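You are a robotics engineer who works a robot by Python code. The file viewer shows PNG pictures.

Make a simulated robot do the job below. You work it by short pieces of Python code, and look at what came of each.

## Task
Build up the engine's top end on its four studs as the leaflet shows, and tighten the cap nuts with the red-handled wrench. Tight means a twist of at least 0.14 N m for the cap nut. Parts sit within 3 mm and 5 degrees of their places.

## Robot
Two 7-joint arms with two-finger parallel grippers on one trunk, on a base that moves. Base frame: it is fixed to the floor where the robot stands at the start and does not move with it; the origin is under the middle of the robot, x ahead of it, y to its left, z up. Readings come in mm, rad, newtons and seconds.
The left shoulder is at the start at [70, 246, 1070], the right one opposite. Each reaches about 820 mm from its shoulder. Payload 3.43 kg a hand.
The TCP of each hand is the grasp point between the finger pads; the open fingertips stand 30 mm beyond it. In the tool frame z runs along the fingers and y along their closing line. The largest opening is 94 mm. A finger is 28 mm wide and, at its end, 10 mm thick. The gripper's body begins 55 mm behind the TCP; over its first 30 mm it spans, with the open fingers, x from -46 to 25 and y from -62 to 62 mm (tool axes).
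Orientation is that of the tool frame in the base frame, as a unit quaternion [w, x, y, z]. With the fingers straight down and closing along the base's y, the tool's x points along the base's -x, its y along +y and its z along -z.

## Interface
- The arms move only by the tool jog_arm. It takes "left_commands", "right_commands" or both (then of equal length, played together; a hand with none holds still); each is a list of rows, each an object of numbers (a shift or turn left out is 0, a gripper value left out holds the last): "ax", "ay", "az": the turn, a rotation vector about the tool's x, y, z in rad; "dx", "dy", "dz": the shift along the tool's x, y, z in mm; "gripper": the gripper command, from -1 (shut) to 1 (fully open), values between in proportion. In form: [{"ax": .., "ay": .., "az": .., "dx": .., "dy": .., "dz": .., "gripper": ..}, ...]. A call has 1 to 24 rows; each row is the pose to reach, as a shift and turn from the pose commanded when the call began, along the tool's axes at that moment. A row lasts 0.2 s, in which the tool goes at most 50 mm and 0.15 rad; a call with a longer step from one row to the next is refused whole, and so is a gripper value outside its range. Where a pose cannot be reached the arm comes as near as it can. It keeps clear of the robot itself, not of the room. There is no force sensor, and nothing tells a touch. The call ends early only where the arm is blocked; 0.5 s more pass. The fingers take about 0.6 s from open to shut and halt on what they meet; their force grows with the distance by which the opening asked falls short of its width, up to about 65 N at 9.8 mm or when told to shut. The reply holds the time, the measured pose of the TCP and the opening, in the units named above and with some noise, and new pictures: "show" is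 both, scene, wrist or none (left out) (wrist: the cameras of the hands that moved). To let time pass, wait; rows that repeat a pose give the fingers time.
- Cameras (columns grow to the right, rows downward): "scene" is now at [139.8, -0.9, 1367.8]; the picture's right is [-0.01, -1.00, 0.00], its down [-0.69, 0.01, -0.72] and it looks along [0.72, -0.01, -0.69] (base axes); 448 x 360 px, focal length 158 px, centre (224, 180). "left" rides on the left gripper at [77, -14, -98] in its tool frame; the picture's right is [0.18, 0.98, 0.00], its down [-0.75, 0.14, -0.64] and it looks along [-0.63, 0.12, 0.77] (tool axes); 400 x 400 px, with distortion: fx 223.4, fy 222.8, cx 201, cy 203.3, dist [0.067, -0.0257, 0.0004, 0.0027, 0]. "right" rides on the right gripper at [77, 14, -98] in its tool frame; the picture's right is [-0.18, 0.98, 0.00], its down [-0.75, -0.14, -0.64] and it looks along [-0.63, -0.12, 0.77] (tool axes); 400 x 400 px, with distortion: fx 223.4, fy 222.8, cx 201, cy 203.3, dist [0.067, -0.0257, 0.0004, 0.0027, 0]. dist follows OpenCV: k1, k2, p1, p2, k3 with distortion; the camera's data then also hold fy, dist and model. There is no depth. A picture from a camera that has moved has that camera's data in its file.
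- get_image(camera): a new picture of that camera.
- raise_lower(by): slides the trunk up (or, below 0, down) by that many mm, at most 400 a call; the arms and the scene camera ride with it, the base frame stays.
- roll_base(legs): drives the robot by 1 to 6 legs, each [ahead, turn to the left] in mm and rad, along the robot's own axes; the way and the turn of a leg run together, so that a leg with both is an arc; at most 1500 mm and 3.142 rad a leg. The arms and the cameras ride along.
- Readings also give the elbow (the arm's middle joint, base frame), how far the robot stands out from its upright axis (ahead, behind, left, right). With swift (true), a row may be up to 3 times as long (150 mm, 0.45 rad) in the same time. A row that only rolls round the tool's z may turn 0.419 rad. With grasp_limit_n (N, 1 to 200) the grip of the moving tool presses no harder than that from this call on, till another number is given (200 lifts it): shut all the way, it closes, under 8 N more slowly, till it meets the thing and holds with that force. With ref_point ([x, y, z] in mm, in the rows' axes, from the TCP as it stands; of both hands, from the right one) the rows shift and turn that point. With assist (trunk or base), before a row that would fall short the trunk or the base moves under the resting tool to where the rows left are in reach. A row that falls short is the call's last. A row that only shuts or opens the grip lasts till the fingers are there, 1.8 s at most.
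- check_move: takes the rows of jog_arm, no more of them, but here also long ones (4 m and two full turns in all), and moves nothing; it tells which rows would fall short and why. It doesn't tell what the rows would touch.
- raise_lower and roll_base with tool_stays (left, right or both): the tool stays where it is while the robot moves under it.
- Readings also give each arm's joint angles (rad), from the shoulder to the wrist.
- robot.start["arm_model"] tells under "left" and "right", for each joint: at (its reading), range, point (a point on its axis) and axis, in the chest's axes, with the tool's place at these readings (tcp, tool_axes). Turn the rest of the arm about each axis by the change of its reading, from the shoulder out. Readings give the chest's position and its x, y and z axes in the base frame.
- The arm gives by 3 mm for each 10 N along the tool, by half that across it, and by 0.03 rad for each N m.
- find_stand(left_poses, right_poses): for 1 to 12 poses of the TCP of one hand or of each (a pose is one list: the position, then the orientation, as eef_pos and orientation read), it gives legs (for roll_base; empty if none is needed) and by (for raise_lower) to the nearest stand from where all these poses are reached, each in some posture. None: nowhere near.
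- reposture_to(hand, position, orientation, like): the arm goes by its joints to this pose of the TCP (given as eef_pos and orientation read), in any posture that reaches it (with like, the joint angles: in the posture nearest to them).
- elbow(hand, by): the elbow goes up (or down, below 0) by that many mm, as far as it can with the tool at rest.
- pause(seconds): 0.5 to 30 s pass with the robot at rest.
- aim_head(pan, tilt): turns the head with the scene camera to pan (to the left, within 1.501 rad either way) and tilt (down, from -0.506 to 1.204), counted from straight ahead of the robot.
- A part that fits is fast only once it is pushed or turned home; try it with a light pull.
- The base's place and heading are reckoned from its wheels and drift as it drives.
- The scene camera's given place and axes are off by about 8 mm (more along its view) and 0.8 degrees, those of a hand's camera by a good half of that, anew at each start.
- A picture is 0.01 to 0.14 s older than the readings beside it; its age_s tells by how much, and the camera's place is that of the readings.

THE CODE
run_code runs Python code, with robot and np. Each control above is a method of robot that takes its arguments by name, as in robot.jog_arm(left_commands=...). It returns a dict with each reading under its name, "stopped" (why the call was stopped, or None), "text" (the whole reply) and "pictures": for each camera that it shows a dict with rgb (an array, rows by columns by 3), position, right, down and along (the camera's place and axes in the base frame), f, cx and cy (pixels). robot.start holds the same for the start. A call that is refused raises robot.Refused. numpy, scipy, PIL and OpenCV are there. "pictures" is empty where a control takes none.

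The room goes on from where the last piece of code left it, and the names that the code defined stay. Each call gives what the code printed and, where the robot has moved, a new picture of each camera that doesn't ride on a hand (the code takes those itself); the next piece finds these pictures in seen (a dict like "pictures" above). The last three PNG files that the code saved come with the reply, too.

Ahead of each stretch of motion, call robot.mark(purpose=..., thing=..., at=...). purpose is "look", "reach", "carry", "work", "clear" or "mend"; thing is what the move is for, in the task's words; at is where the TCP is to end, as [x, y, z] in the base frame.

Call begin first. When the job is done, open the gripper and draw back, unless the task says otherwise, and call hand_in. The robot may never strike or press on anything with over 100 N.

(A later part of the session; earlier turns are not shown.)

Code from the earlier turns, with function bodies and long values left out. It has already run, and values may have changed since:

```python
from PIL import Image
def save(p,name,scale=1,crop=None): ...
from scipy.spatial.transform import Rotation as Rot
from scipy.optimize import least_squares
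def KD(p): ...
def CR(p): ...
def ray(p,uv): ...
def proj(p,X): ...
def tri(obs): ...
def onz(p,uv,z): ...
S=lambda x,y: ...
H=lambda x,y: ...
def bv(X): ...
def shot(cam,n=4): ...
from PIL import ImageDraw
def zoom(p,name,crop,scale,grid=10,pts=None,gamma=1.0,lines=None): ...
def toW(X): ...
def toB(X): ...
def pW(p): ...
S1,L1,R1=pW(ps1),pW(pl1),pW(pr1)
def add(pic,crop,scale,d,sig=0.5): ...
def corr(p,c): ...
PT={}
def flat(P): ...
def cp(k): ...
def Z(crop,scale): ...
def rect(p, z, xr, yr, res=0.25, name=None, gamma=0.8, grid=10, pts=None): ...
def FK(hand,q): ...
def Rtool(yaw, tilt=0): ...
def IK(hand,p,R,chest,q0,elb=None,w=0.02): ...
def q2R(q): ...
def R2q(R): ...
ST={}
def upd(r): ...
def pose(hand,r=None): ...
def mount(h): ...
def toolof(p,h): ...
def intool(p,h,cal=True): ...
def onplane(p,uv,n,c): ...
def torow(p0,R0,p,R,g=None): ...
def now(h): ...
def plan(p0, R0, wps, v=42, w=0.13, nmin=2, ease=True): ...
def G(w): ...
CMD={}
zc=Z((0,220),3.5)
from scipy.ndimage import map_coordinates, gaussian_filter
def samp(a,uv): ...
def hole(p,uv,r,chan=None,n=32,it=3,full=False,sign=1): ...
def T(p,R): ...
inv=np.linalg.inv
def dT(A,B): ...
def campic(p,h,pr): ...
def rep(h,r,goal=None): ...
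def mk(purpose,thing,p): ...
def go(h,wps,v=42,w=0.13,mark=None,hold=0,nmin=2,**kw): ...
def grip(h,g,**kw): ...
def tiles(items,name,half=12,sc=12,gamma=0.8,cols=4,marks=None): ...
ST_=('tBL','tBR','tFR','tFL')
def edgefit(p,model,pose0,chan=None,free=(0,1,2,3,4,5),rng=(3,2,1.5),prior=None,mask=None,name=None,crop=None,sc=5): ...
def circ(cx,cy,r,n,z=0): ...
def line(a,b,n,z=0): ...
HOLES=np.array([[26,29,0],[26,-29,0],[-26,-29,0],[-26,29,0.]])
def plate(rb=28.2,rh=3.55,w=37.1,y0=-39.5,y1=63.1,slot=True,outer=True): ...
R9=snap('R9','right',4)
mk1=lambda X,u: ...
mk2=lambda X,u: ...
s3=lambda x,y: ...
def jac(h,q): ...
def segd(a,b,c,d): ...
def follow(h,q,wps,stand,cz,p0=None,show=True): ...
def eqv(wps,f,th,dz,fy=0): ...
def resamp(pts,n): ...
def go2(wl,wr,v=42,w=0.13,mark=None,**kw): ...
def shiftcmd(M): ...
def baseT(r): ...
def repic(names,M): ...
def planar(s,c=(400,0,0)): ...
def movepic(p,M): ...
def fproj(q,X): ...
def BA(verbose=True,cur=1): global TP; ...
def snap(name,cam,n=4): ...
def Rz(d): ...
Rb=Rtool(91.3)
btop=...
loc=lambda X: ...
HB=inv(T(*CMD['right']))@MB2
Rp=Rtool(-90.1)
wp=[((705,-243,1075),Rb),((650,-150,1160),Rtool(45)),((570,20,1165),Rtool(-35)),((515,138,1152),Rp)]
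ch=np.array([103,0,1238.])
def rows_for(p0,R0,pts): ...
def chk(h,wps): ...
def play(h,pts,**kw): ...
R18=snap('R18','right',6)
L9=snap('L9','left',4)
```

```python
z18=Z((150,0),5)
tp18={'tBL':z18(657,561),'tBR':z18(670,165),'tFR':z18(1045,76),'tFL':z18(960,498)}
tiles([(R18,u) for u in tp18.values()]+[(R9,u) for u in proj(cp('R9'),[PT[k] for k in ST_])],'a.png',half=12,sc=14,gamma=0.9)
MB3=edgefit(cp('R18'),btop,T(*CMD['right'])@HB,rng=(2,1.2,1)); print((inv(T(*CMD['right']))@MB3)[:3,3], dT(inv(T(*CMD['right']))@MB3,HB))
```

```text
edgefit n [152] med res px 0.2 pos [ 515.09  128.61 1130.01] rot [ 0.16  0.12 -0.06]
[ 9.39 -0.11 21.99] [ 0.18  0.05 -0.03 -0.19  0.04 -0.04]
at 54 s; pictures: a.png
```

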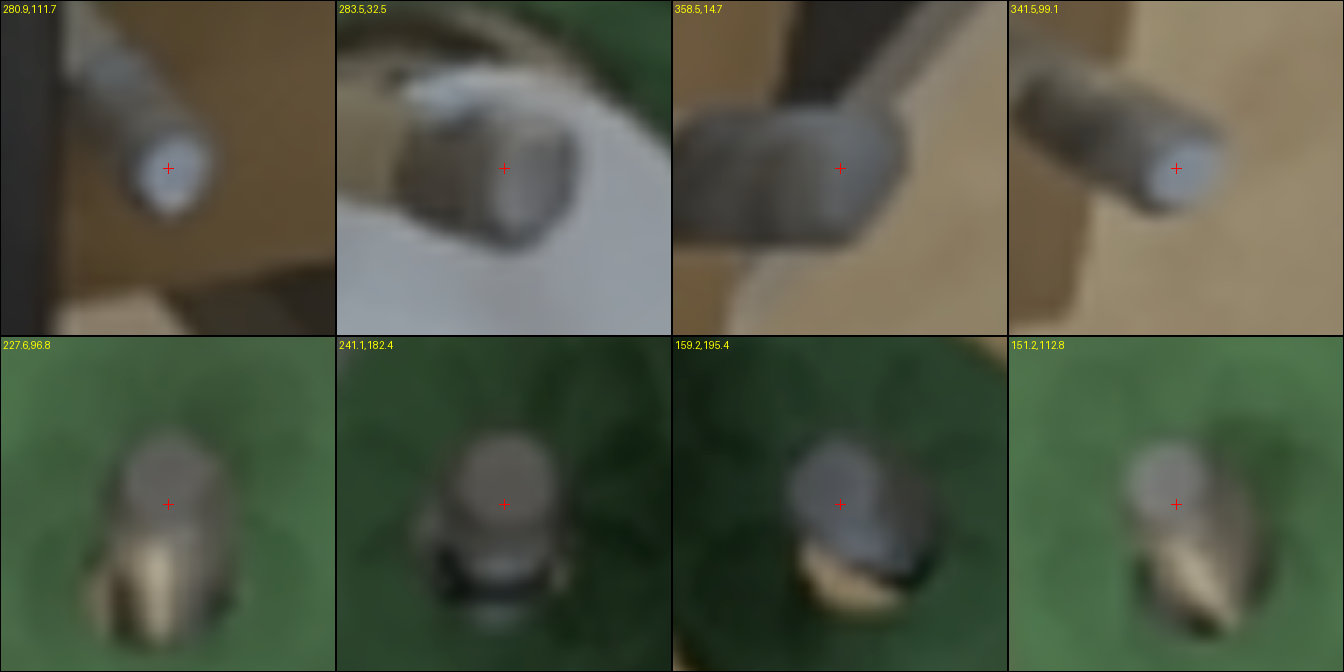

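```python
ap=lambda M,X:np.asarray(X,float)@M[:3,:3].T+M[:3,3]
def studlines(v,M,zs,which=(0,1,2,3),rad=lambda z:3.0 if z>-16 else 2.75,rg=2.0,minst=2.0):
    # centre points of the studs' images: both silhouette edges found along the normal
    a=v['rgb'].astype(float); out=[]
    for i in which:
        zz_=np.array(zs[i] if isinstance(zs,dict) else zs,float)
        if not len(zz_): continue
        Xl=HOLES[i]+np.c_[0*zz_,0*zz_,zz_]; X=ap(M,Xl); ax=M[:3,2]
        side=np.cross(ax,X-v['position']); side/=np.linalg.norm(side,axis=1)[:,None]
        u=fproj(v,X); t=fproj(v,X+ax*0.2)-u; n=np.c_[t[:,1],-t[:,0]]; n/=np.linalg.norm(n,axis=1)[:,None]
        hw=np.abs(((fproj(v,X+side*np.array([rad(z) for z in zz_])[:,None])-u)*n).sum(1))
        s=np.arange(-rg-1,rg+1.01,0.1); es=[];sts=[]
        for sg in(-1,1):
            uv=(u+sg*n*hw[:,None])[:,None,:]+n[:,None,:]*s[None,:,None]
            g=np.sqrt(sum(gaussian_filter(np.gradient(samp(a[...,c],uv),axis=1),(0,3))**2 for c in range(3))/3)[:,10:-10]*10
            k=g.argmax(1); es.append(s[10:-10][k]); sts.append(g.max(1)*(k>0)*(k<g.shape[1]-1))
        ok=(np.minimum(*sts)>minst)&(np.abs(es[1]-es[0])<1.3)&(u>4).all(1)&(u<396).all(1)
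        for j in np.where(ok)[0]: out.append((Xl[j],u[j]+n[j]*(es[0][j]+es[1][j])/2,n[j],(es[1][j]-es[0][j])))
    return out
def fitstuds(v,M0,tips,zs,free=(0,1,2,3,4,5),pts=(),name=None,tsig=0.35,crop=(230,0,380,130),prior=(9,9,9,.02,.02,.02),extra=None):
    x=np.zeros(6); free=list(free)
    TT=lambda x:T(M0[:3,3]+x[:3],Rot.from_rotvec(x[3:]).as_matrix()@M0[:3,:3])
    for it,rg in enumerate((None,2,1.3,1.0)):
        L=studlines(v,TT(x),zs,rg=rg) if rg else []
        def f(y):
            xx=x.copy(); xx[free]=y; M=TT(xx); r=list(xx/np.array(prior))
            for i,u in tips.items(): r+=list((fproj(v,ap(M,[HOLES[i]]))[0]-u[:2])/(u[2] if len(u)>2 else tsig))
            for X,u,sg in pts: r+=list((fproj(v,ap(M,[X]))[0]-u)/sg)
            if L: r+=list(((fproj(v,ap(M,[l[0] for l in L]))-[l[1] for l in L])*[l[2] for l in L]).sum(1)/0.5)
            return r
        s=least_squares(f,x[free],loss='cauchy' if rg else 'linear',x_scale='jac'); x[free]=s.x
    M=TT(x); cov=np.linalg.inv(s.jac.T@s.jac); sd=np.sqrt(np.diag(cov))
    print('studs n',len(L),'pos',M[:3,3],'rot',np.degrees(Rot.from_matrix(M[:3,:3]).as_euler('xyz')),'sd',sd*np.array([1,1,1,57,57,57])[free],'tipres',[(fproj(v,ap(M,[HOLES[i]]))[0]-u[:2]).round(1).tolist() for i,u in tips.items()])
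    if name: zoom(v,name,crop,7,gamma=0.8,pts=[l[1] for l in L],lines=[fproj(v,ap(M,[h,h-[0,0,142]])) for h in HOLES])
    return M
tips9={0:(227.5,94.7),1:(241.4,180.5),2:(158.7,194.0),3:(150.6,111.1)}
M0=T((410.1,115.9,1035),Rz(-0.15))
MS9=fitstuds(cp('R9'),M0,tips9,{0:range(-100,-25,4),1:[],2:[],3:range(-100,-25,4)},name='b.png',crop=(130,80,260,210))
tips18={0:(281.2,111.8),1:(285.3,33.0,0.6),2:(360.6,15.0,0.8),3:(342.1,99.3)}
zs18={0:range(-20,-3,2),1:range(-134,-20,4),2:range(-136,-3,3),3:range(-130,-3,3)}
MS18=fitstuds(cp('R18'),M0,tips18,zs18,name='a.png')
fitstuds(cp('R18'),M0,tips18,zs18,free=(0,1,2,5))
gm=[line((-37.1,-28),(-37.1,52),24),line((-26,-39.5),(26,-39.5),16),line((-26,63.1),(0,63.1),8),line((37.1,-28),(37.1,-15),4),line((-19,45),(-19,52),3),line((-14,41.2),(-3,41.2),4),line((-14,55.6),(-3,55.6),4)]
edgefit(cp('R18'),gm,MS18@T((0,0,-141.5),np.eye(3)),chan=(-1,1,0),free=(0,1,2,5),rng=(2,1.5),name='c.png',sc=8)
print(ap(MS18,[0,0,-141.5]))
```

```text
studs n 30 pos [ 410.26  116.63 1034.  ] rot [-0.14  0.08  0.05] sd [0.13 0.19 0.37 0.27 0.14 0.16] tipres [[-0.1, -0.0], [-0.1, 0.1], [0.1, -0.0], [-0.0, -0.1]]
studs n 116 pos [ 411.2   118.49 1033.28] rot [ 0.25 -0.12 -0.55] sd [0.24 0.14 0.62 0.11 0.22 0.08] tipres [[0.1, -0.0], [0.2, 0.6], [-0.8, 0.4], [-0.0, 0.1]]
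studs n 115 pos [ 411.19  118.83 1033.19] rot [ 0.    0.   -0.54] sd [0.21 0.1  0.88 0.1 ] tipres [[-0.0, 0.3], [0.1, 1.1], [-0.8, 1.0], [-0.2, 0.4]]
edgefit n [57] med res px 0.15 pos [410.95 119.11 887.06] rot [ 0.25 -0.12 -0.35]
[411.5  119.1  891.78]
at 54 s; pictures: b.png, a.png, c.png
```

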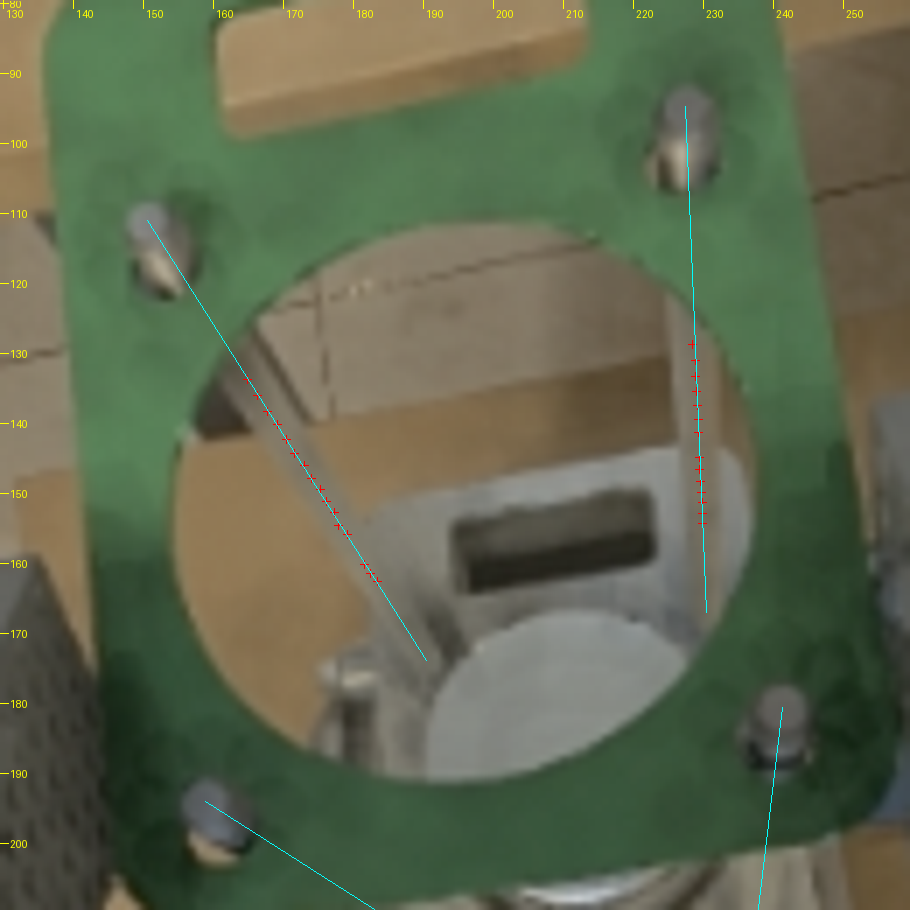

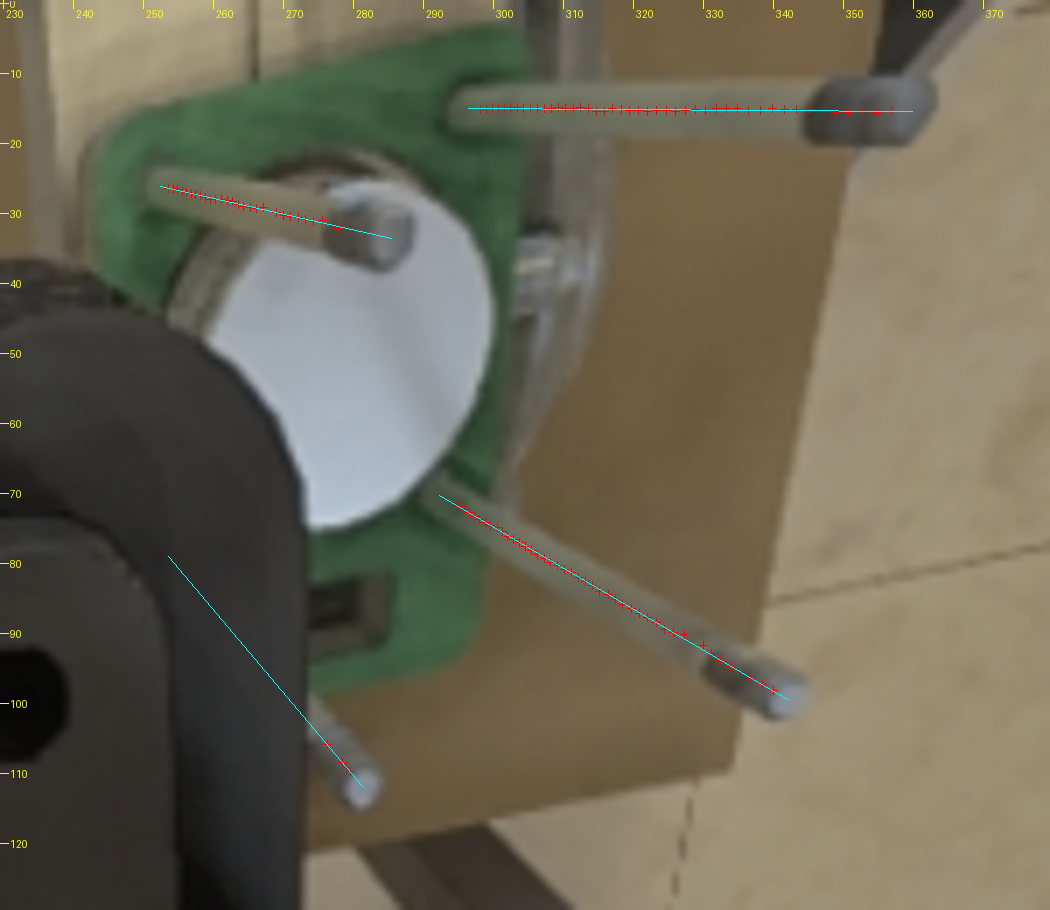

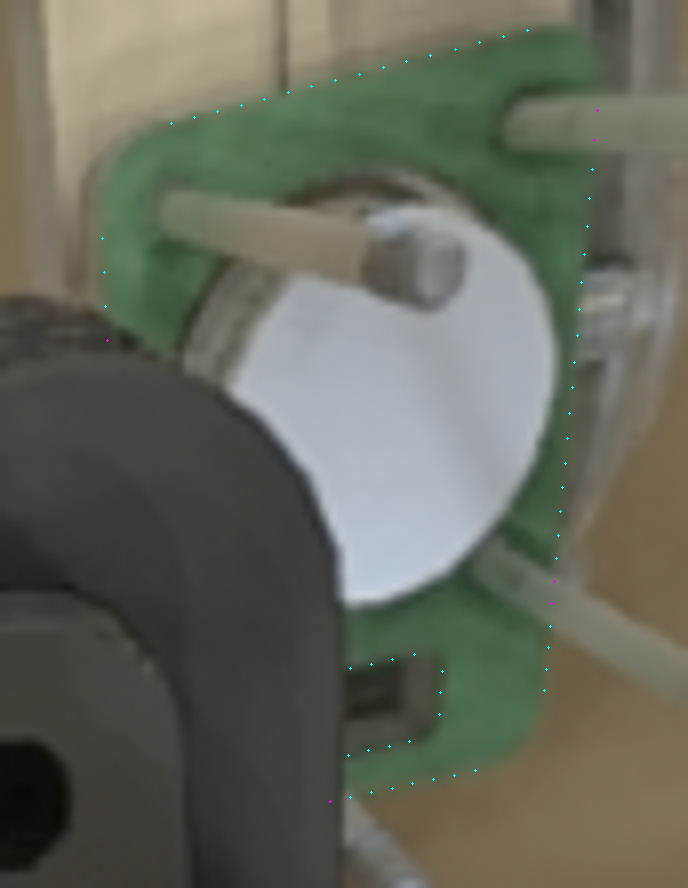

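```python
p18=CMD['right'][0].copy(); Rp2=Rz(-0.49)@Rp
ph=p18+(-103.8+0.08,-10.1,0)
go('right',[(p18+(-92,-9,-1),Rp2),(ph+(0,0,-10),Rp2),(ph+(0,0,-26),Rp2)],v=24,mark=('carry','barrel'))
R19=snap('R19','right',6); L10=snap('L10','left',6)
MG18=MS18@T((0,0,-145),np.eye(3))
out=np.array([(37.1,50,0),(37.1,-39.5,0),(-37.1,-39.5,0),(-37.1,50,0)])
zoom(R19,'r.png',(90,0,310,130),6,gamma=0.7,lines=[proj(cp('R19'),ap(MG18,out))])
zoom(L10,'l.png',(250,90,400,260),6,gamma=0.6)
```

```text
right cmd [ 411.28  127.9  1126.  ] width 73.6 q [2.576, -0.188, 1.126, 1.747, 2.306, 1.215, 2.601] elbow [ 332. -162. 1467.] chest z 1237.9 stopped None
   eef-cmd [-2.09  0.3   0.4  -0.27  0.21  0.53] cam-cmd [-1.78  0.04  0.13 -0.29  0.31  0.39]
at 56 s; pictures: scene, r.png, l.png
```

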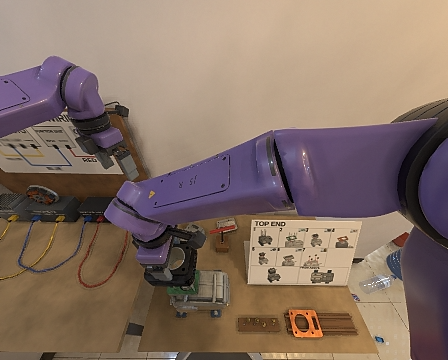

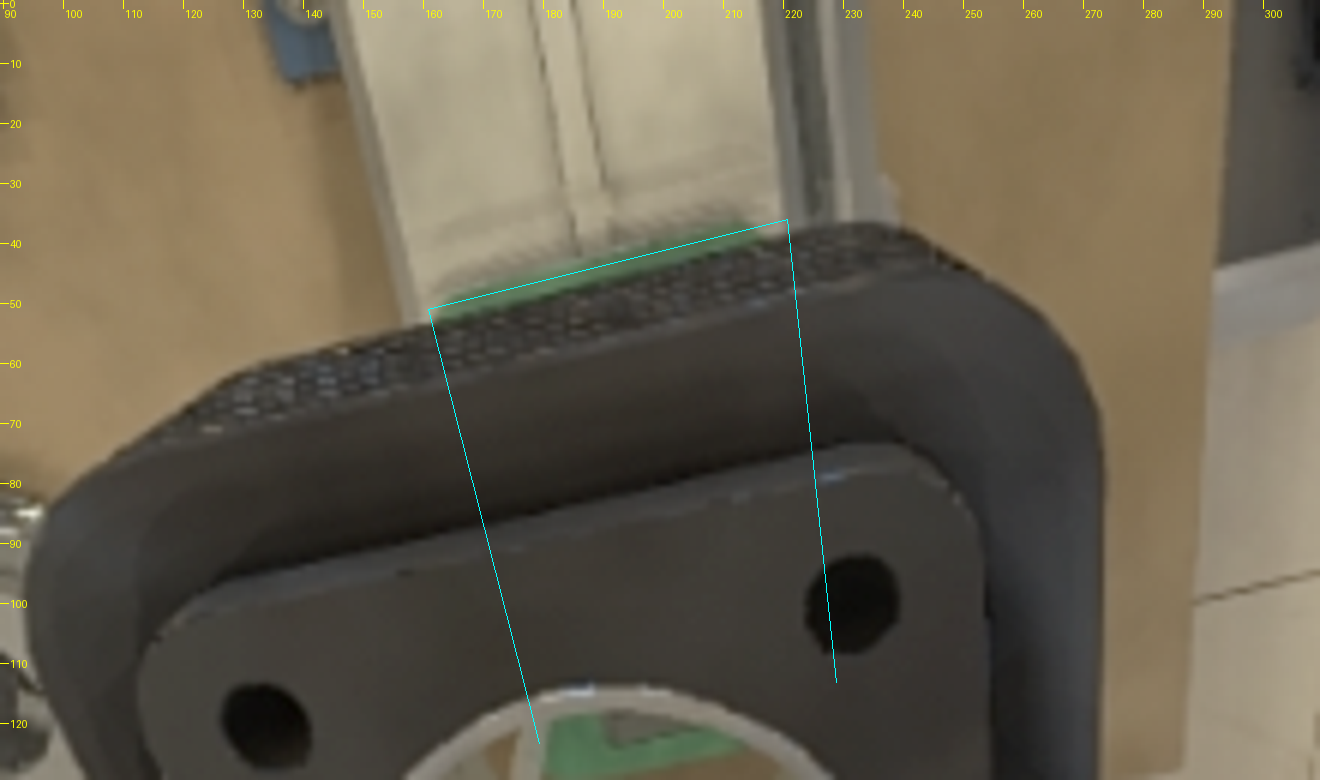

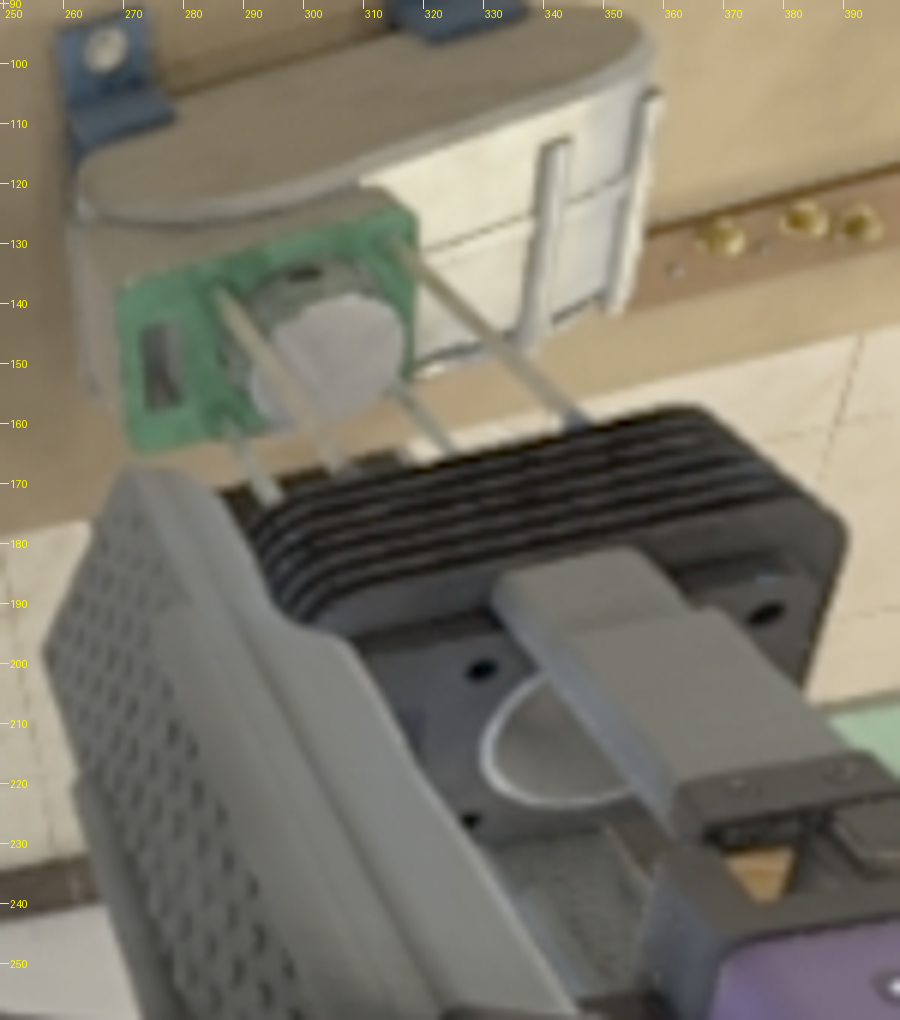

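```python
v=cp('R19')
gm2=[line((-24,-39.5),(24,-39.5),24),line((-12,63.1),(15,63.1),10),line((-12,55.6),(12,55.6),8),line((19,47),(19,52),3)]
Mg=edgefit(v,gm2,MG18,chan=(-1,1,0),free=(0,1,5),rng=(2,1.5),name='a.png',sc=7,crop=(150,20,240,140),prior=(3,3,3,.02,.02,.02))
print('pred',MG18[:3,3]); Mg18=edgefit(cp('R18'),gm,MG18,chan=(-1,1,0),free=(0,1,5),rng=(2,1.5))
def prof(v,z,xs,ys):
    P=np.array([[(x,y,z) for y in ys] for x in xs],float); uv=fproj(v,P.reshape(-1,3)).reshape(len(xs),len(ys),2)
    return samp(v['rgb'].astype(float).mean(2),uv).mean(1)
import matplotlib; matplotlib.use('Agg'); import matplotlib.pyplot as plt
fig,ax=plt.subplots(2,1,figsize=(12,8)); xs=np.arange(360,460,0.2)
for z,a_ in zip((870,876),ax):
    for nm,ys in(('R19',np.arange(45,65)),('R18',np.arange(62,72)),('R1',np.arange(30,50)),('R11',np.arange(50,62))):
        a_.plot(xs,prof(cp(nm),z,xs,ys),label=nm)
    a_.legend(); a_.grid(); a_.set_xticks(range(360,460,5))
plt.savefig('b.png')
```

```text
edgefit n [44] med res px 0.1 pos [413.3  117.53 888.28] rot [ 0.25 -0.12 -0.55]
pred [411.5  119.12 888.28]
edgefit n [57] med res px 0.16 pos [411.32 119.   888.28] rot [ 0.25 -0.12 -0.34]
Traceback (most recent call last):
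  File "code53", line 9, in <module>
    import matplotlib; matplotlib.use('Agg'); import matplotlib.pyplot as plt
    ^^^^^^^^^^^^^^^^^
ModuleNotFoundError: No module named 'matplotlib'
at 56 s; pictures: a.png
```

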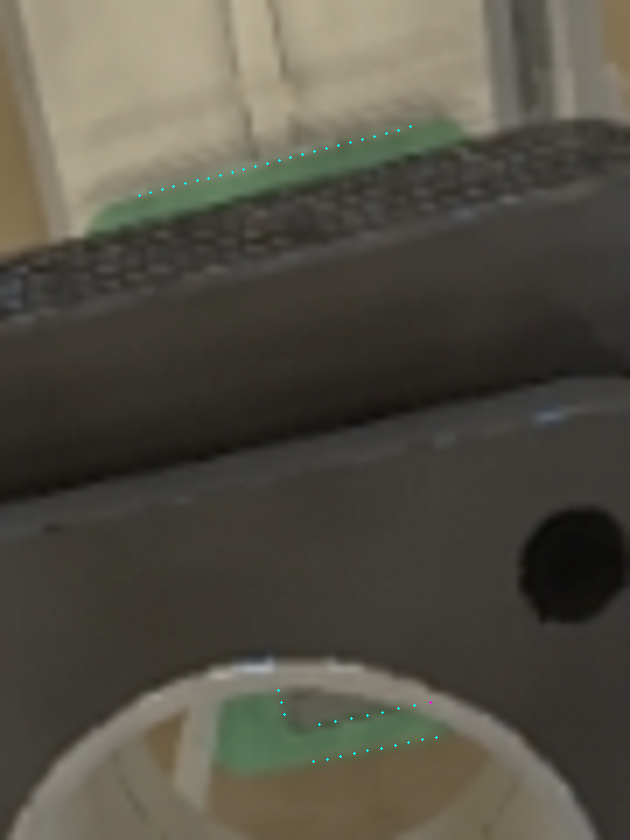

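```python
def plot(curves,xs,name,W=1200,Hh=400,step=5):
    im=Image.new('RGB',(W,Hh*len(curves)),'white'); d=ImageDraw.Draw(im); cols=['red','green','blue','black','orange','purple']
    for j,cs in enumerate(curves):
        lo=min(c.min() for _,c in cs); hi=max(c.max() for _,c in cs); fx=lambda x:(x-xs[0])/(xs[-1]-xs[0])*W
        for x in np.arange(np.ceil(xs[0]/step)*step,xs[-1],step): d.line([(fx(x),j*Hh),(fx(x),(j+1)*Hh)],fill=(220,220,220)); d.text((fx(x)+1,(j+1)*Hh-12),str(int(x)),fill='black')
        for i,(nm,c) in enumerate(cs):
            d.line([(fx(x),(j+1)*Hh-15-(y-lo)/(hi-lo)*(Hh-30)) for x,y in zip(xs,c)],fill=cols[i],width=2); d.text((5,j*Hh+12*i),nm,fill=cols[i])
    im.save(name)
xs=np.arange(360,460,0.2)
plot([[(nm+' '+str(z),prof(cp(nm),z,xs,ys)) for nm,ys in(('R19',np.arange(45,65)),('R18',np.arange(63,71)),('R1',np.arange(30,50)),('R11',np.arange(50,62)))] for z in(868,876)],xs,'b.png')
def arc(cx,cy,r,a0,a1,n,z=0):
    t=np.radians(np.linspace(a0,a1,n)); N=np.c_[np.cos(t),np.sin(t),0*t]; return (N*r+[cx,cy,z],N)
gm3=gm2+[arc(26.1,-28.5,11,-90,-50,6),arc(-26.1,-28.5,11,-130,-90,6),arc(26.1,52.1,11,55,90,5)]
Mg=edgefit(v,gm3,MG18,chan=(-1,1,0),free=(0,1,2,5),rng=(2,1.5),name='a.png',sc=9,crop=(150,25,230,140),prior=(3,3,3,.02,.02,.02))
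L=studlines(v,MS18,{0:range(-110,-40,2),1:[],2:[],3:[]},rg=3)
print([(l[0][2],((l[1]-fproj(v,ap(MS18,[l[0]]))[0])@l[2]).round(2),l[2].round(2).tolist()) for l in L])
ML=edgefit(cp('L10'),[circ(26,29,3.8,16),circ(26,-29,3.8,16),circ(-26,29,3.8,16)],T((411.3,118.5,1104),Rz(-.55)),free=(0,1),rng=(3,2,1.2),name='c.png',sc=8)
```

```text
edgefit n [61] med res px 0.14 pos [413.26 117.38 889.19] rot [ 0.25 -0.12 -0.5 ]
[(np.float64(-110.0), np.float64(-0.3), [0.98, 0.17]), (np.float64(-82.0), np.float64(-2.25), [0.98, 0.17]), (np.float64(-80.0), np.float64(-2.3), [0.98, 0.17]), (np.float64(-78.0), np.float64(-2.25), [0.98, 0.17]), (np.float64(-76.0), np.float64(-2.15), [0.98, 0.17]), (np.float64(-74.0), np.float64(-2.05), [0.98, 0.17]), (np.float64(-72.0), np.float64(-2.25), [0.98, 0.17]), (np.float64(-70.0), np.float64(-2.5), [0.98, 0.17]), (np.float64(-68.0), np.float64(-2.4), [0.98, 0.17]), (np.float64(-60.0), np.float64(-2.2), [0.98, 0.17])]
edgefit n [46] med res px 0.25 pos [ 406.98  116.48 1104.  ] rot [ 0.    0.   -0.55]
at 56 s; pictures: b.png, a.png, c.png
```

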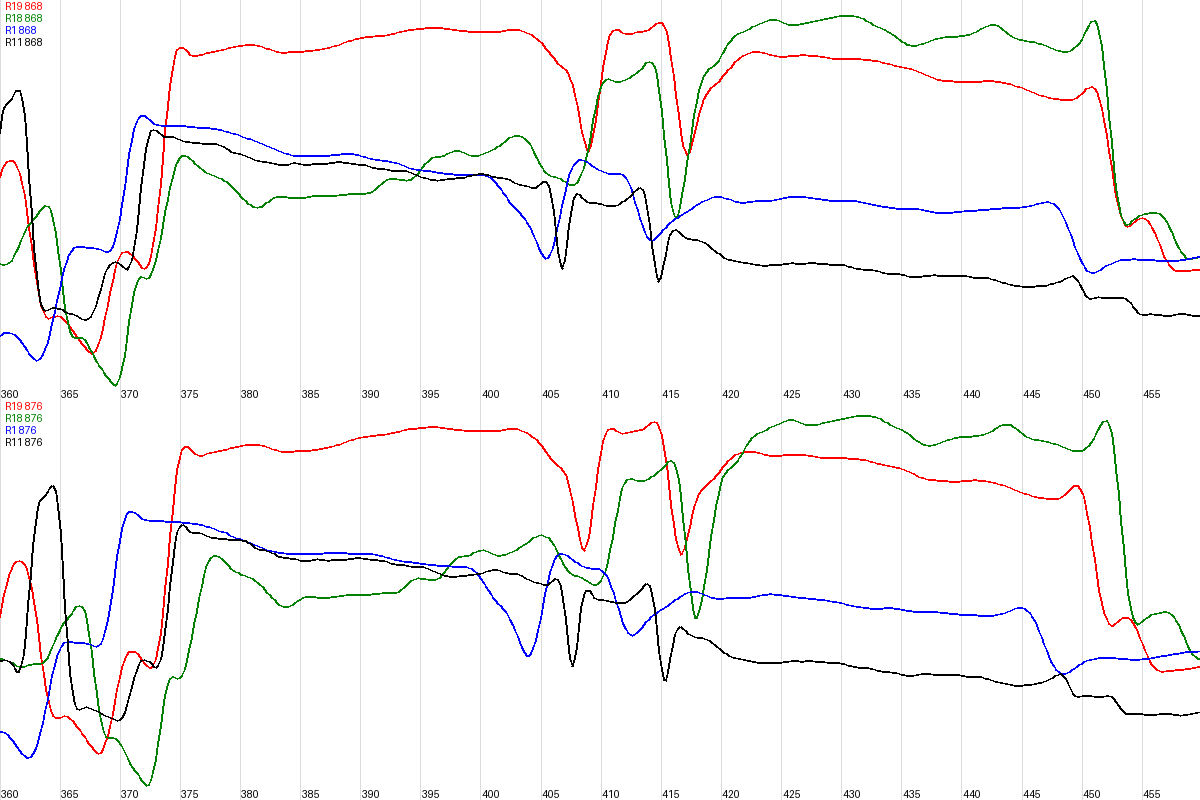

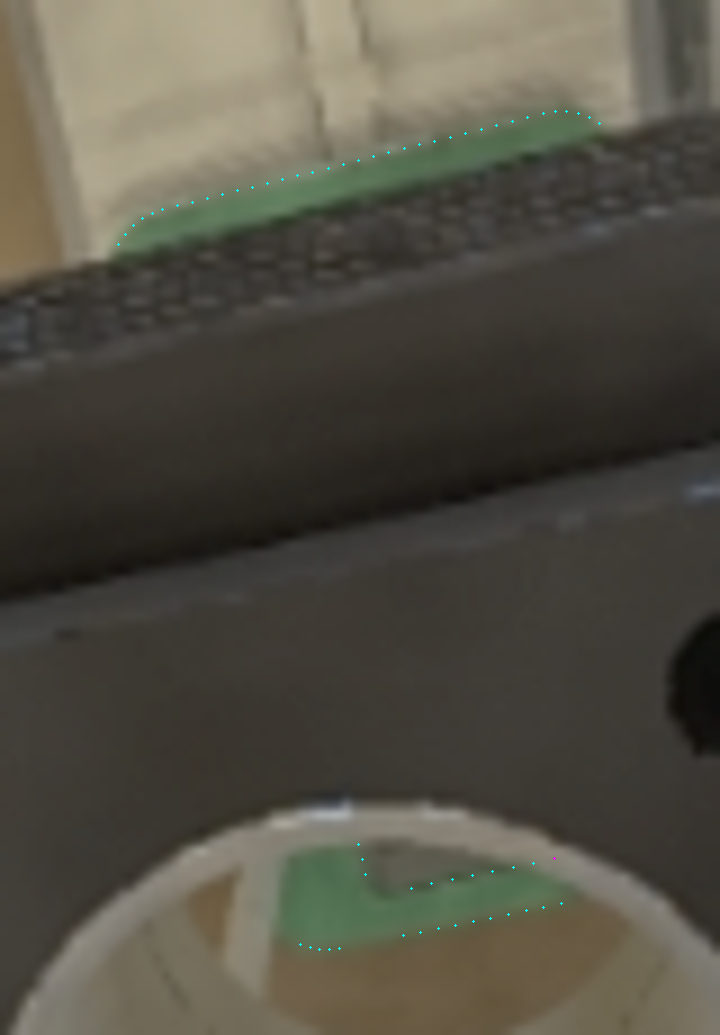

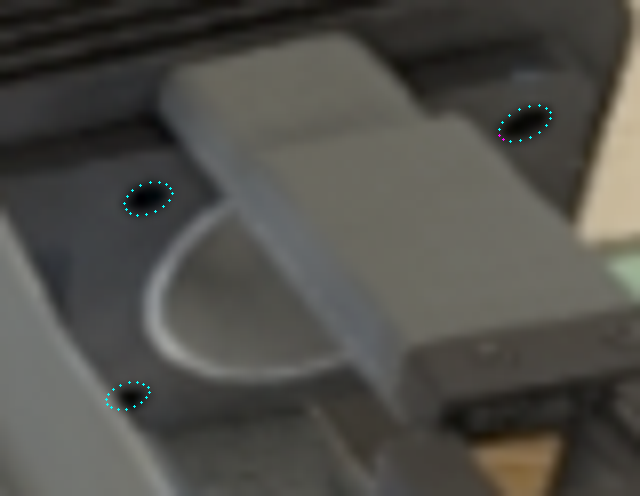

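```python
ph=CMD['right'][0]+(1.9,-1.45,-1.5)
go('right',[(ph,Rp2)],mark=('carry','barrel'))
R20=snap('R20','right',6); L11=snap('L11','left',6); v=cp('R20')
Mg=edgefit(v,gm3,Mg,chan=(-1,1,0),free=(0,1,5),rng=(2,1.5),prior=(3,3,3,.02,.02,.02))
Mb=edgefit(v,btop,T(*CMD['right'])@HB,rng=(2,1.2,1)); print('bottom',ap(Mb,[0,0,-65]))
ML=edgefit(cp('L11'),[circ(26,29,3.3,16),circ(26,-29,3.3,16),circ(-26,29,3.3,16)],T((409,115,1102.5),Rz(-.55)),free=(0,1),rng=(3,2,1.2))
ML0=edgefit(cp('L10'),[circ(26,29,3.3,16),circ(26,-29,3.3,16),circ(-26,29,3.3,16)],T((407,116.5,1104),Rz(-.55)),free=(0,1),rng=(3,2,1.2))
```

```text
right cmd [ 413.18  126.45 1124.5 ] width 73.6 q [2.571, -0.187, 1.117, 1.749, 2.302, 1.211, 2.597] elbow [ 334. -166. 1467.] chest z 1237.9 stopped None
   eef-cmd [-1.06 -0.68  0.7  -0.27  0.21  0.53] cam-cmd [-2.23 -1.29 -0.61 -0.19  0.22  0.39]
edgefit n [59] med res px 0.15 pos [413.03 117.84 889.19] rot [ 0.25 -0.12 -0.2 ]
edgefit n [152] med res px 0.15 pos [ 413.21  117.04 1102.48] rot [ 0.2   0.03 -0.55]
bottom [ 413.17  117.27 1037.48]
edgefit n [44] med res px 0.15 pos [ 409.68  114.78 1102.5 ] rot [ 0.    0.   -0.55]
edgefit n [46] med res px 0.19 pos [ 406.93  116.49 1104.  ] rot [ 0.    0.   -0.55]
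at 57 s; pictures: scene
```

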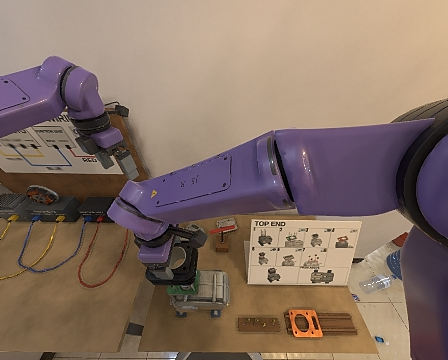

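```python
go('right',[(ph+(-0.1,0.1,-16),Rp2)],v=4,mark=('carry','barrel'))
R21=snap('R21','right',4); v=cp('R21')
Mg=edgefit(v,gm3,Mg,chan=(-1,1,0),free=(0,1,2,5),rng=(2,1.5),prior=(3,3,5,.02,.02,.02))
Mb=edgefit(v,btop,T(*CMD['right'])@HB,rng=(2,1.2,1)); print('bottom',ap(Mb,[0,0,-65]))
L12=snap('L12','left',4)
ML=edgefit(cp('L12'),[circ(26,29,3.3,16),circ(26,-29,3.3,16),circ(-26,29,3.3,16)],T((409.6,114.9,1086.5),Rz(-.55)),free=(1,2),rng=(3,2,1.2),name='c.png',crop=(250,110,400,250),sc=6)
```

```text
right cmd [ 413.08  126.55 1108.5 ] width 73.6 q [2.552, -0.201, 1.105, 1.766, 2.299, 1.162, 2.628] elbow [ 338. -162. 1463.] chest z 1237.9 stopped None
   eef-cmd [-2.55 -1.41 -0.3  -0.09  0.07  0.53] cam-cmd [-1.54 -1.79  0.43 -0.08  0.26  0.49]
edgefit n [41] med res px 0.09 pos [413.06 117.49 890.71] rot [ 0.25 -0.12 -0.58]
edgefit n [152] med res px 0.11 pos [ 413.09  117.14 1086.52] rot [ 0.12  0.07 -0.56]
bottom [ 413.02  117.28 1021.52]
edgefit n [44] med res px 0.14 pos [ 409.6   114.63 1087.31] rot [ 0.    0.   -0.55]
at 59 s; pictures: scene, c.png
```

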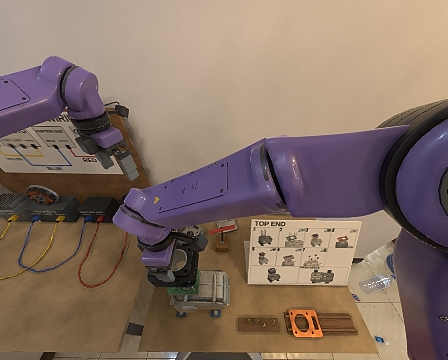

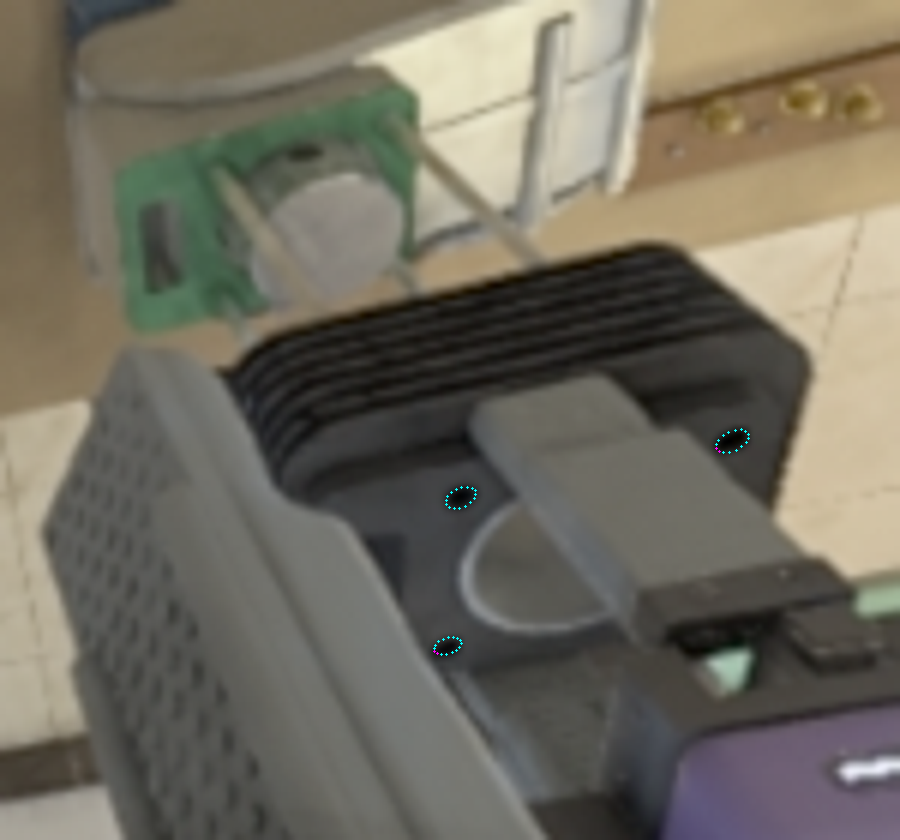

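```python
pc=CMD['right'][0].copy()
go('right',[(pc+(0.1,0.2,-76),Rp2)],v=10,mark=('carry','barrel'))
R22=snap('R22','right',4); v=cp('R22')
Mb=edgefit(v,btop[4:],T(*CMD['right'])@HB,rng=(2,1.2,1),name='b.png',crop=(80,0,320,250),sc=4)
```

```text
right cmd [ 413.18  126.75 1032.5 ] width 73.6 q [2.377, -0.274, 1.045, 1.782, 2.159, 1.011, 2.796] elbow [ 369. -139. 1424.] chest z 1237.7 stopped None
   eef-cmd [-2.87 -0.42  0.5  -0.27  0.21  0.53] cam-cmd [-3.08 -2.35  0.62 -0.21  0.39  0.49]
edgefit n [72] med res px 0.1 pos [ 413.28  117.52 1010.32] rot [ 0.06  0.08 -0.46]
at 61 s; pictures: scene, b.png
```

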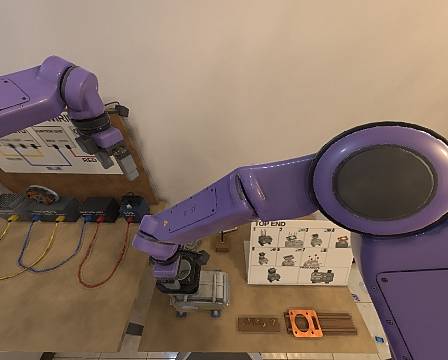

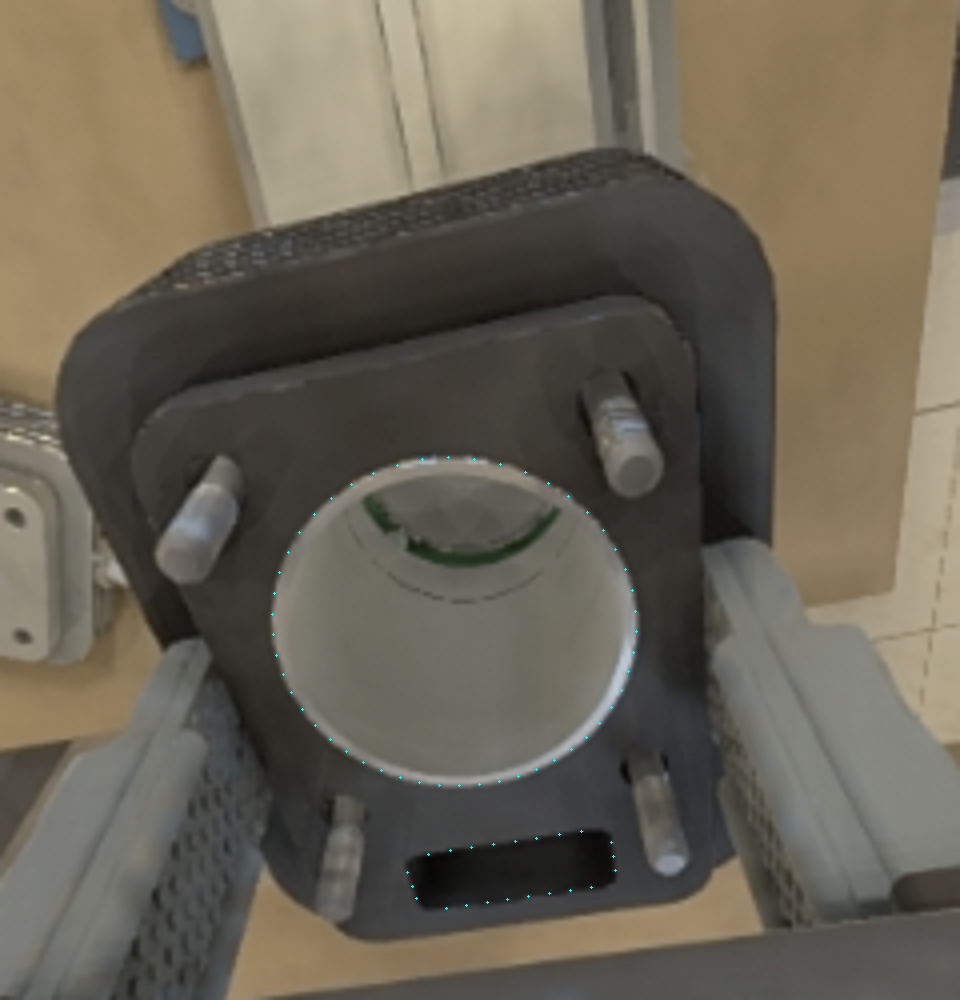

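```python
z22=Z((80,0),4)
tips22={0:z22(337,903)+(0.8,),1:z22(182,560)+(0.8,),2:z22(637,472),3:z22(671,859)}
tips22={k:np.array(u) for k,u in tips22.items()}
MS22=fitstuds(v,T((413.1,117.3,1033.3),Rz(-.5)),tips22,{0:range(-18,-2),1:range(-18,-2),2:range(-18,-2),3:range(-18,-2)},free=(0,1,2,5),name='a.png',crop=(110,80,270,240))
print('palm edge',[onplane(intool(R1,'right'),zc(*u),(1,0,0),24.3) for u in((600,92),(1000,41))])
```

```text
studs n 62 pos [ 412.56  117.94 1032.97] rot [ 0.    0.   -0.58] sd [0.04 0.07 0.3  0.09] tipres [[-0.7, 1.1], [-0.0, 0.2], [-0.3, -0.2], [-0.5, 0.1]]
palm edge [array([ 24.3 ,  -1.9 , -55.73]), array([ 24.3 ,  31.03, -55.79])]
at 61 s; pictures: a.png
```

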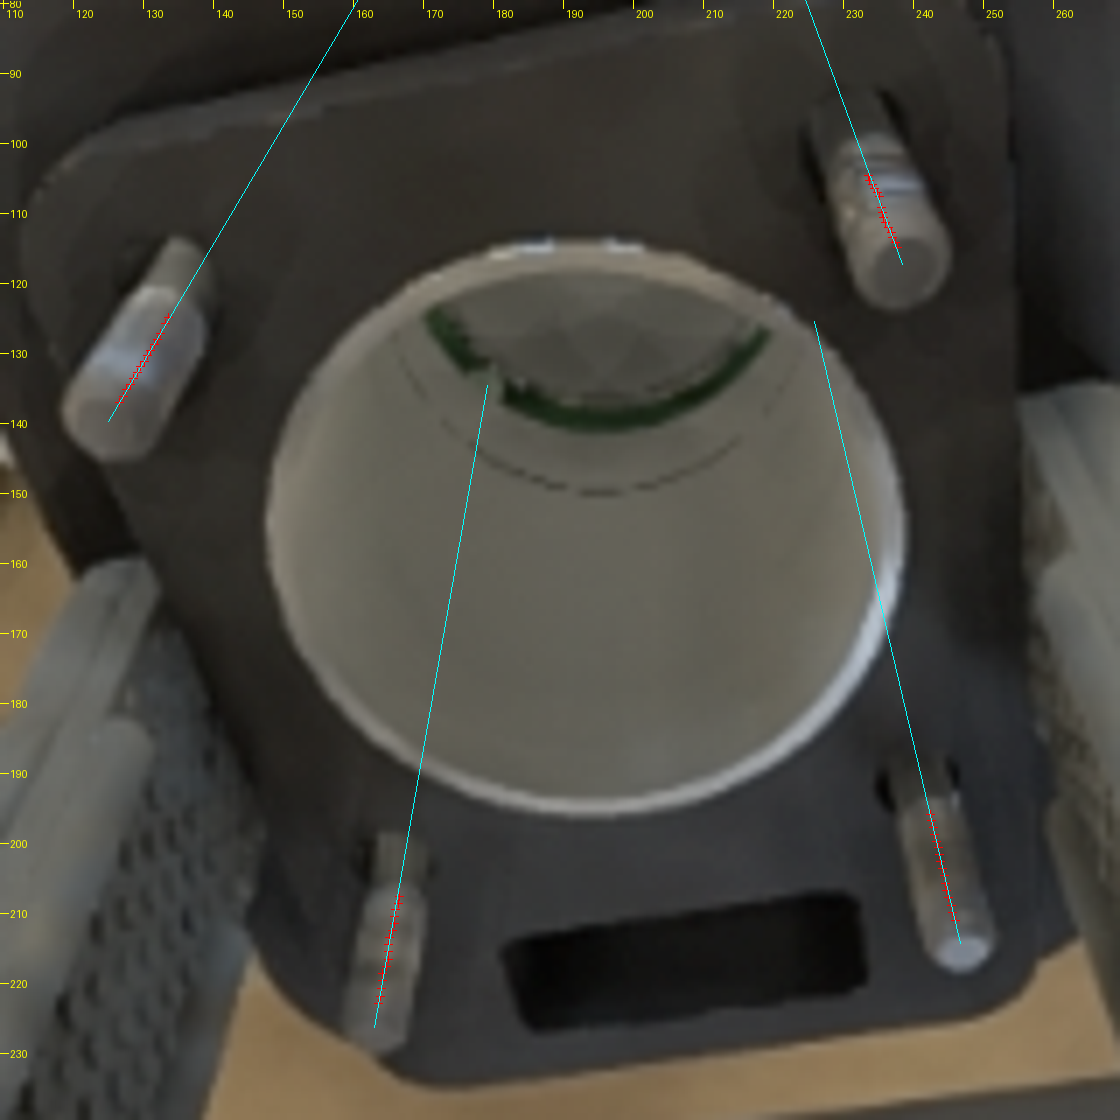

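```python
def zerr(h): return 0.5*(pose(h)[0][2]+now(h)[0][2])-CMD[h][0][2]
pc=CMD['right'][0]+(-0.7,0.45,0)
go('right',[(pc+(0,0,-5),Rp2),(np.r_[pc[:2],1007],Rp2)],v=6,mark=('carry','barrel'))
R23=snap('R23','right',3); Mb=edgefit(cp('R23'),btop[4:],T(*CMD['right'])@HB,rng=(2,1.2,1),free=(0,1,2))
if zerr('right')<2.5 and abs(Mb[2,3]-985)<1.5:
    go('right',[(np.r_[pc[:2],981],Rp2)],v=6)
    R24=snap('R24','right',4); Mb=edgefit(cp('R24'),btop[4:],T(*CMD['right'])@HB,rng=(2,1.2,1),free=(0,1,2),name='b.png',crop=(60,0,340,260),sc=4)
    L13=snap('L13','left',4); zoom(L13,'l.png',(250,90,400,230),6,gamma=0.6)
```

```text
right cmd [ 412.48  127.2  1007.  ] width 73.6 q [2.3, -0.295, 1.03, 1.77, 2.07, 0.99, 2.871] elbow [ 384. -137. 1403.] chest z 1236.8 stopped None
   eef-cmd [-2.38  0.32 -0.2  -0.25  0.05 -0.04] cam-cmd [-2.62 -0.07 -0.09 -0.51  0.07  0.02]
edgefit n [72] med res px 0.1 pos [412.55 117.99 984.73] rot [ 0.2  -0.07 -0.59]
right cmd [412.48 127.2  981.  ] width 73.6 q [2.21, -0.305, 1.007, 1.761, 1.972, 0.967, 2.936] elbow [ 398. -133. 1382.] chest z 1237.3 stopped None
   eef-cmd [-2.29 -0.39  1.3  -0.25  0.05 -0.04] cam-cmd [-2.14 -0.52 -0.3  -0.2   0.11  0.04]
edgefit n [71] med res px 0.11 pos [412.54 117.99 958.72] rot [ 0.2  -0.07 -0.59]
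at 64 s; pictures: scene, b.png, l.png
```

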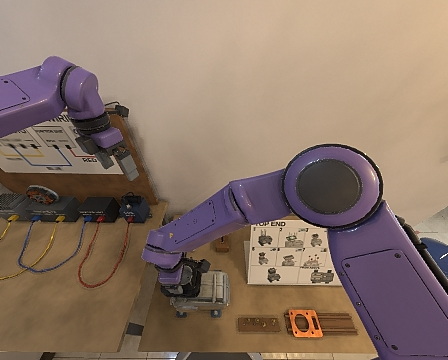

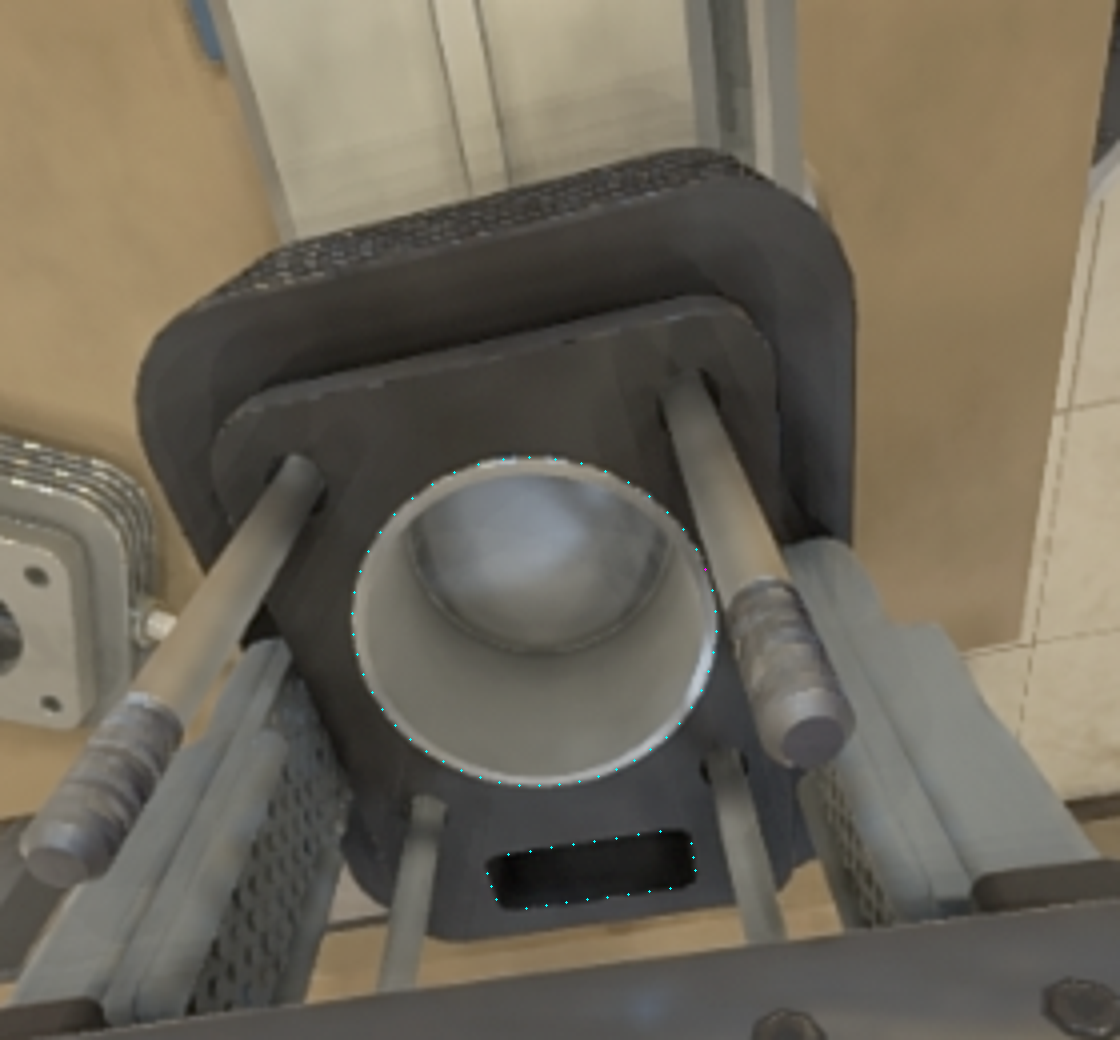

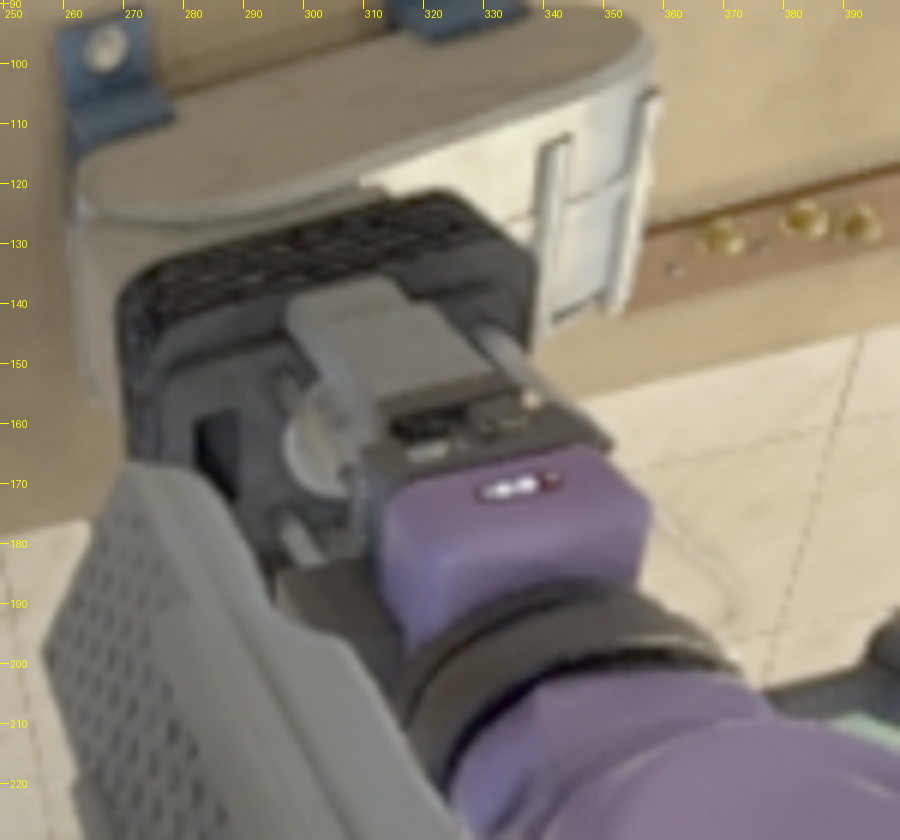

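```python
pd=np.r_[pc[:2],979.0]
play('right',[(pd,Rp2),(pd,Rp2),(pd,Rp2,G(90))])
R25=snap('R25','right',4); Mb=edgefit(cp('R25'),btop[4:],T((412.54,118,954),Rz(-.55)),rng=(4,3,2,1.2),free=(0,1,2),name='b.png',crop=(60,0,340,260),sc=4)
```

```text
right cmd [412.48 127.2  979.  ] width 89.6 q [2.204, -0.311, 1.005, 1.754, 1.97, 0.965, 2.939] elbow [ 399. -131. 1380.] chest z 1237.2 stopped None
   eef-cmd [-4.58 -0.37  1.1  -0.02  0.16  0.12] cam-cmd [-3.57 -0.89  0.79 -0.16  0.01  0.02]
edgefit n [72] med res px 0.11 pos [413.34 117.32 954.94] rot [ 0.    0.   -0.55]
at 65 s; pictures: scene, b.png
```

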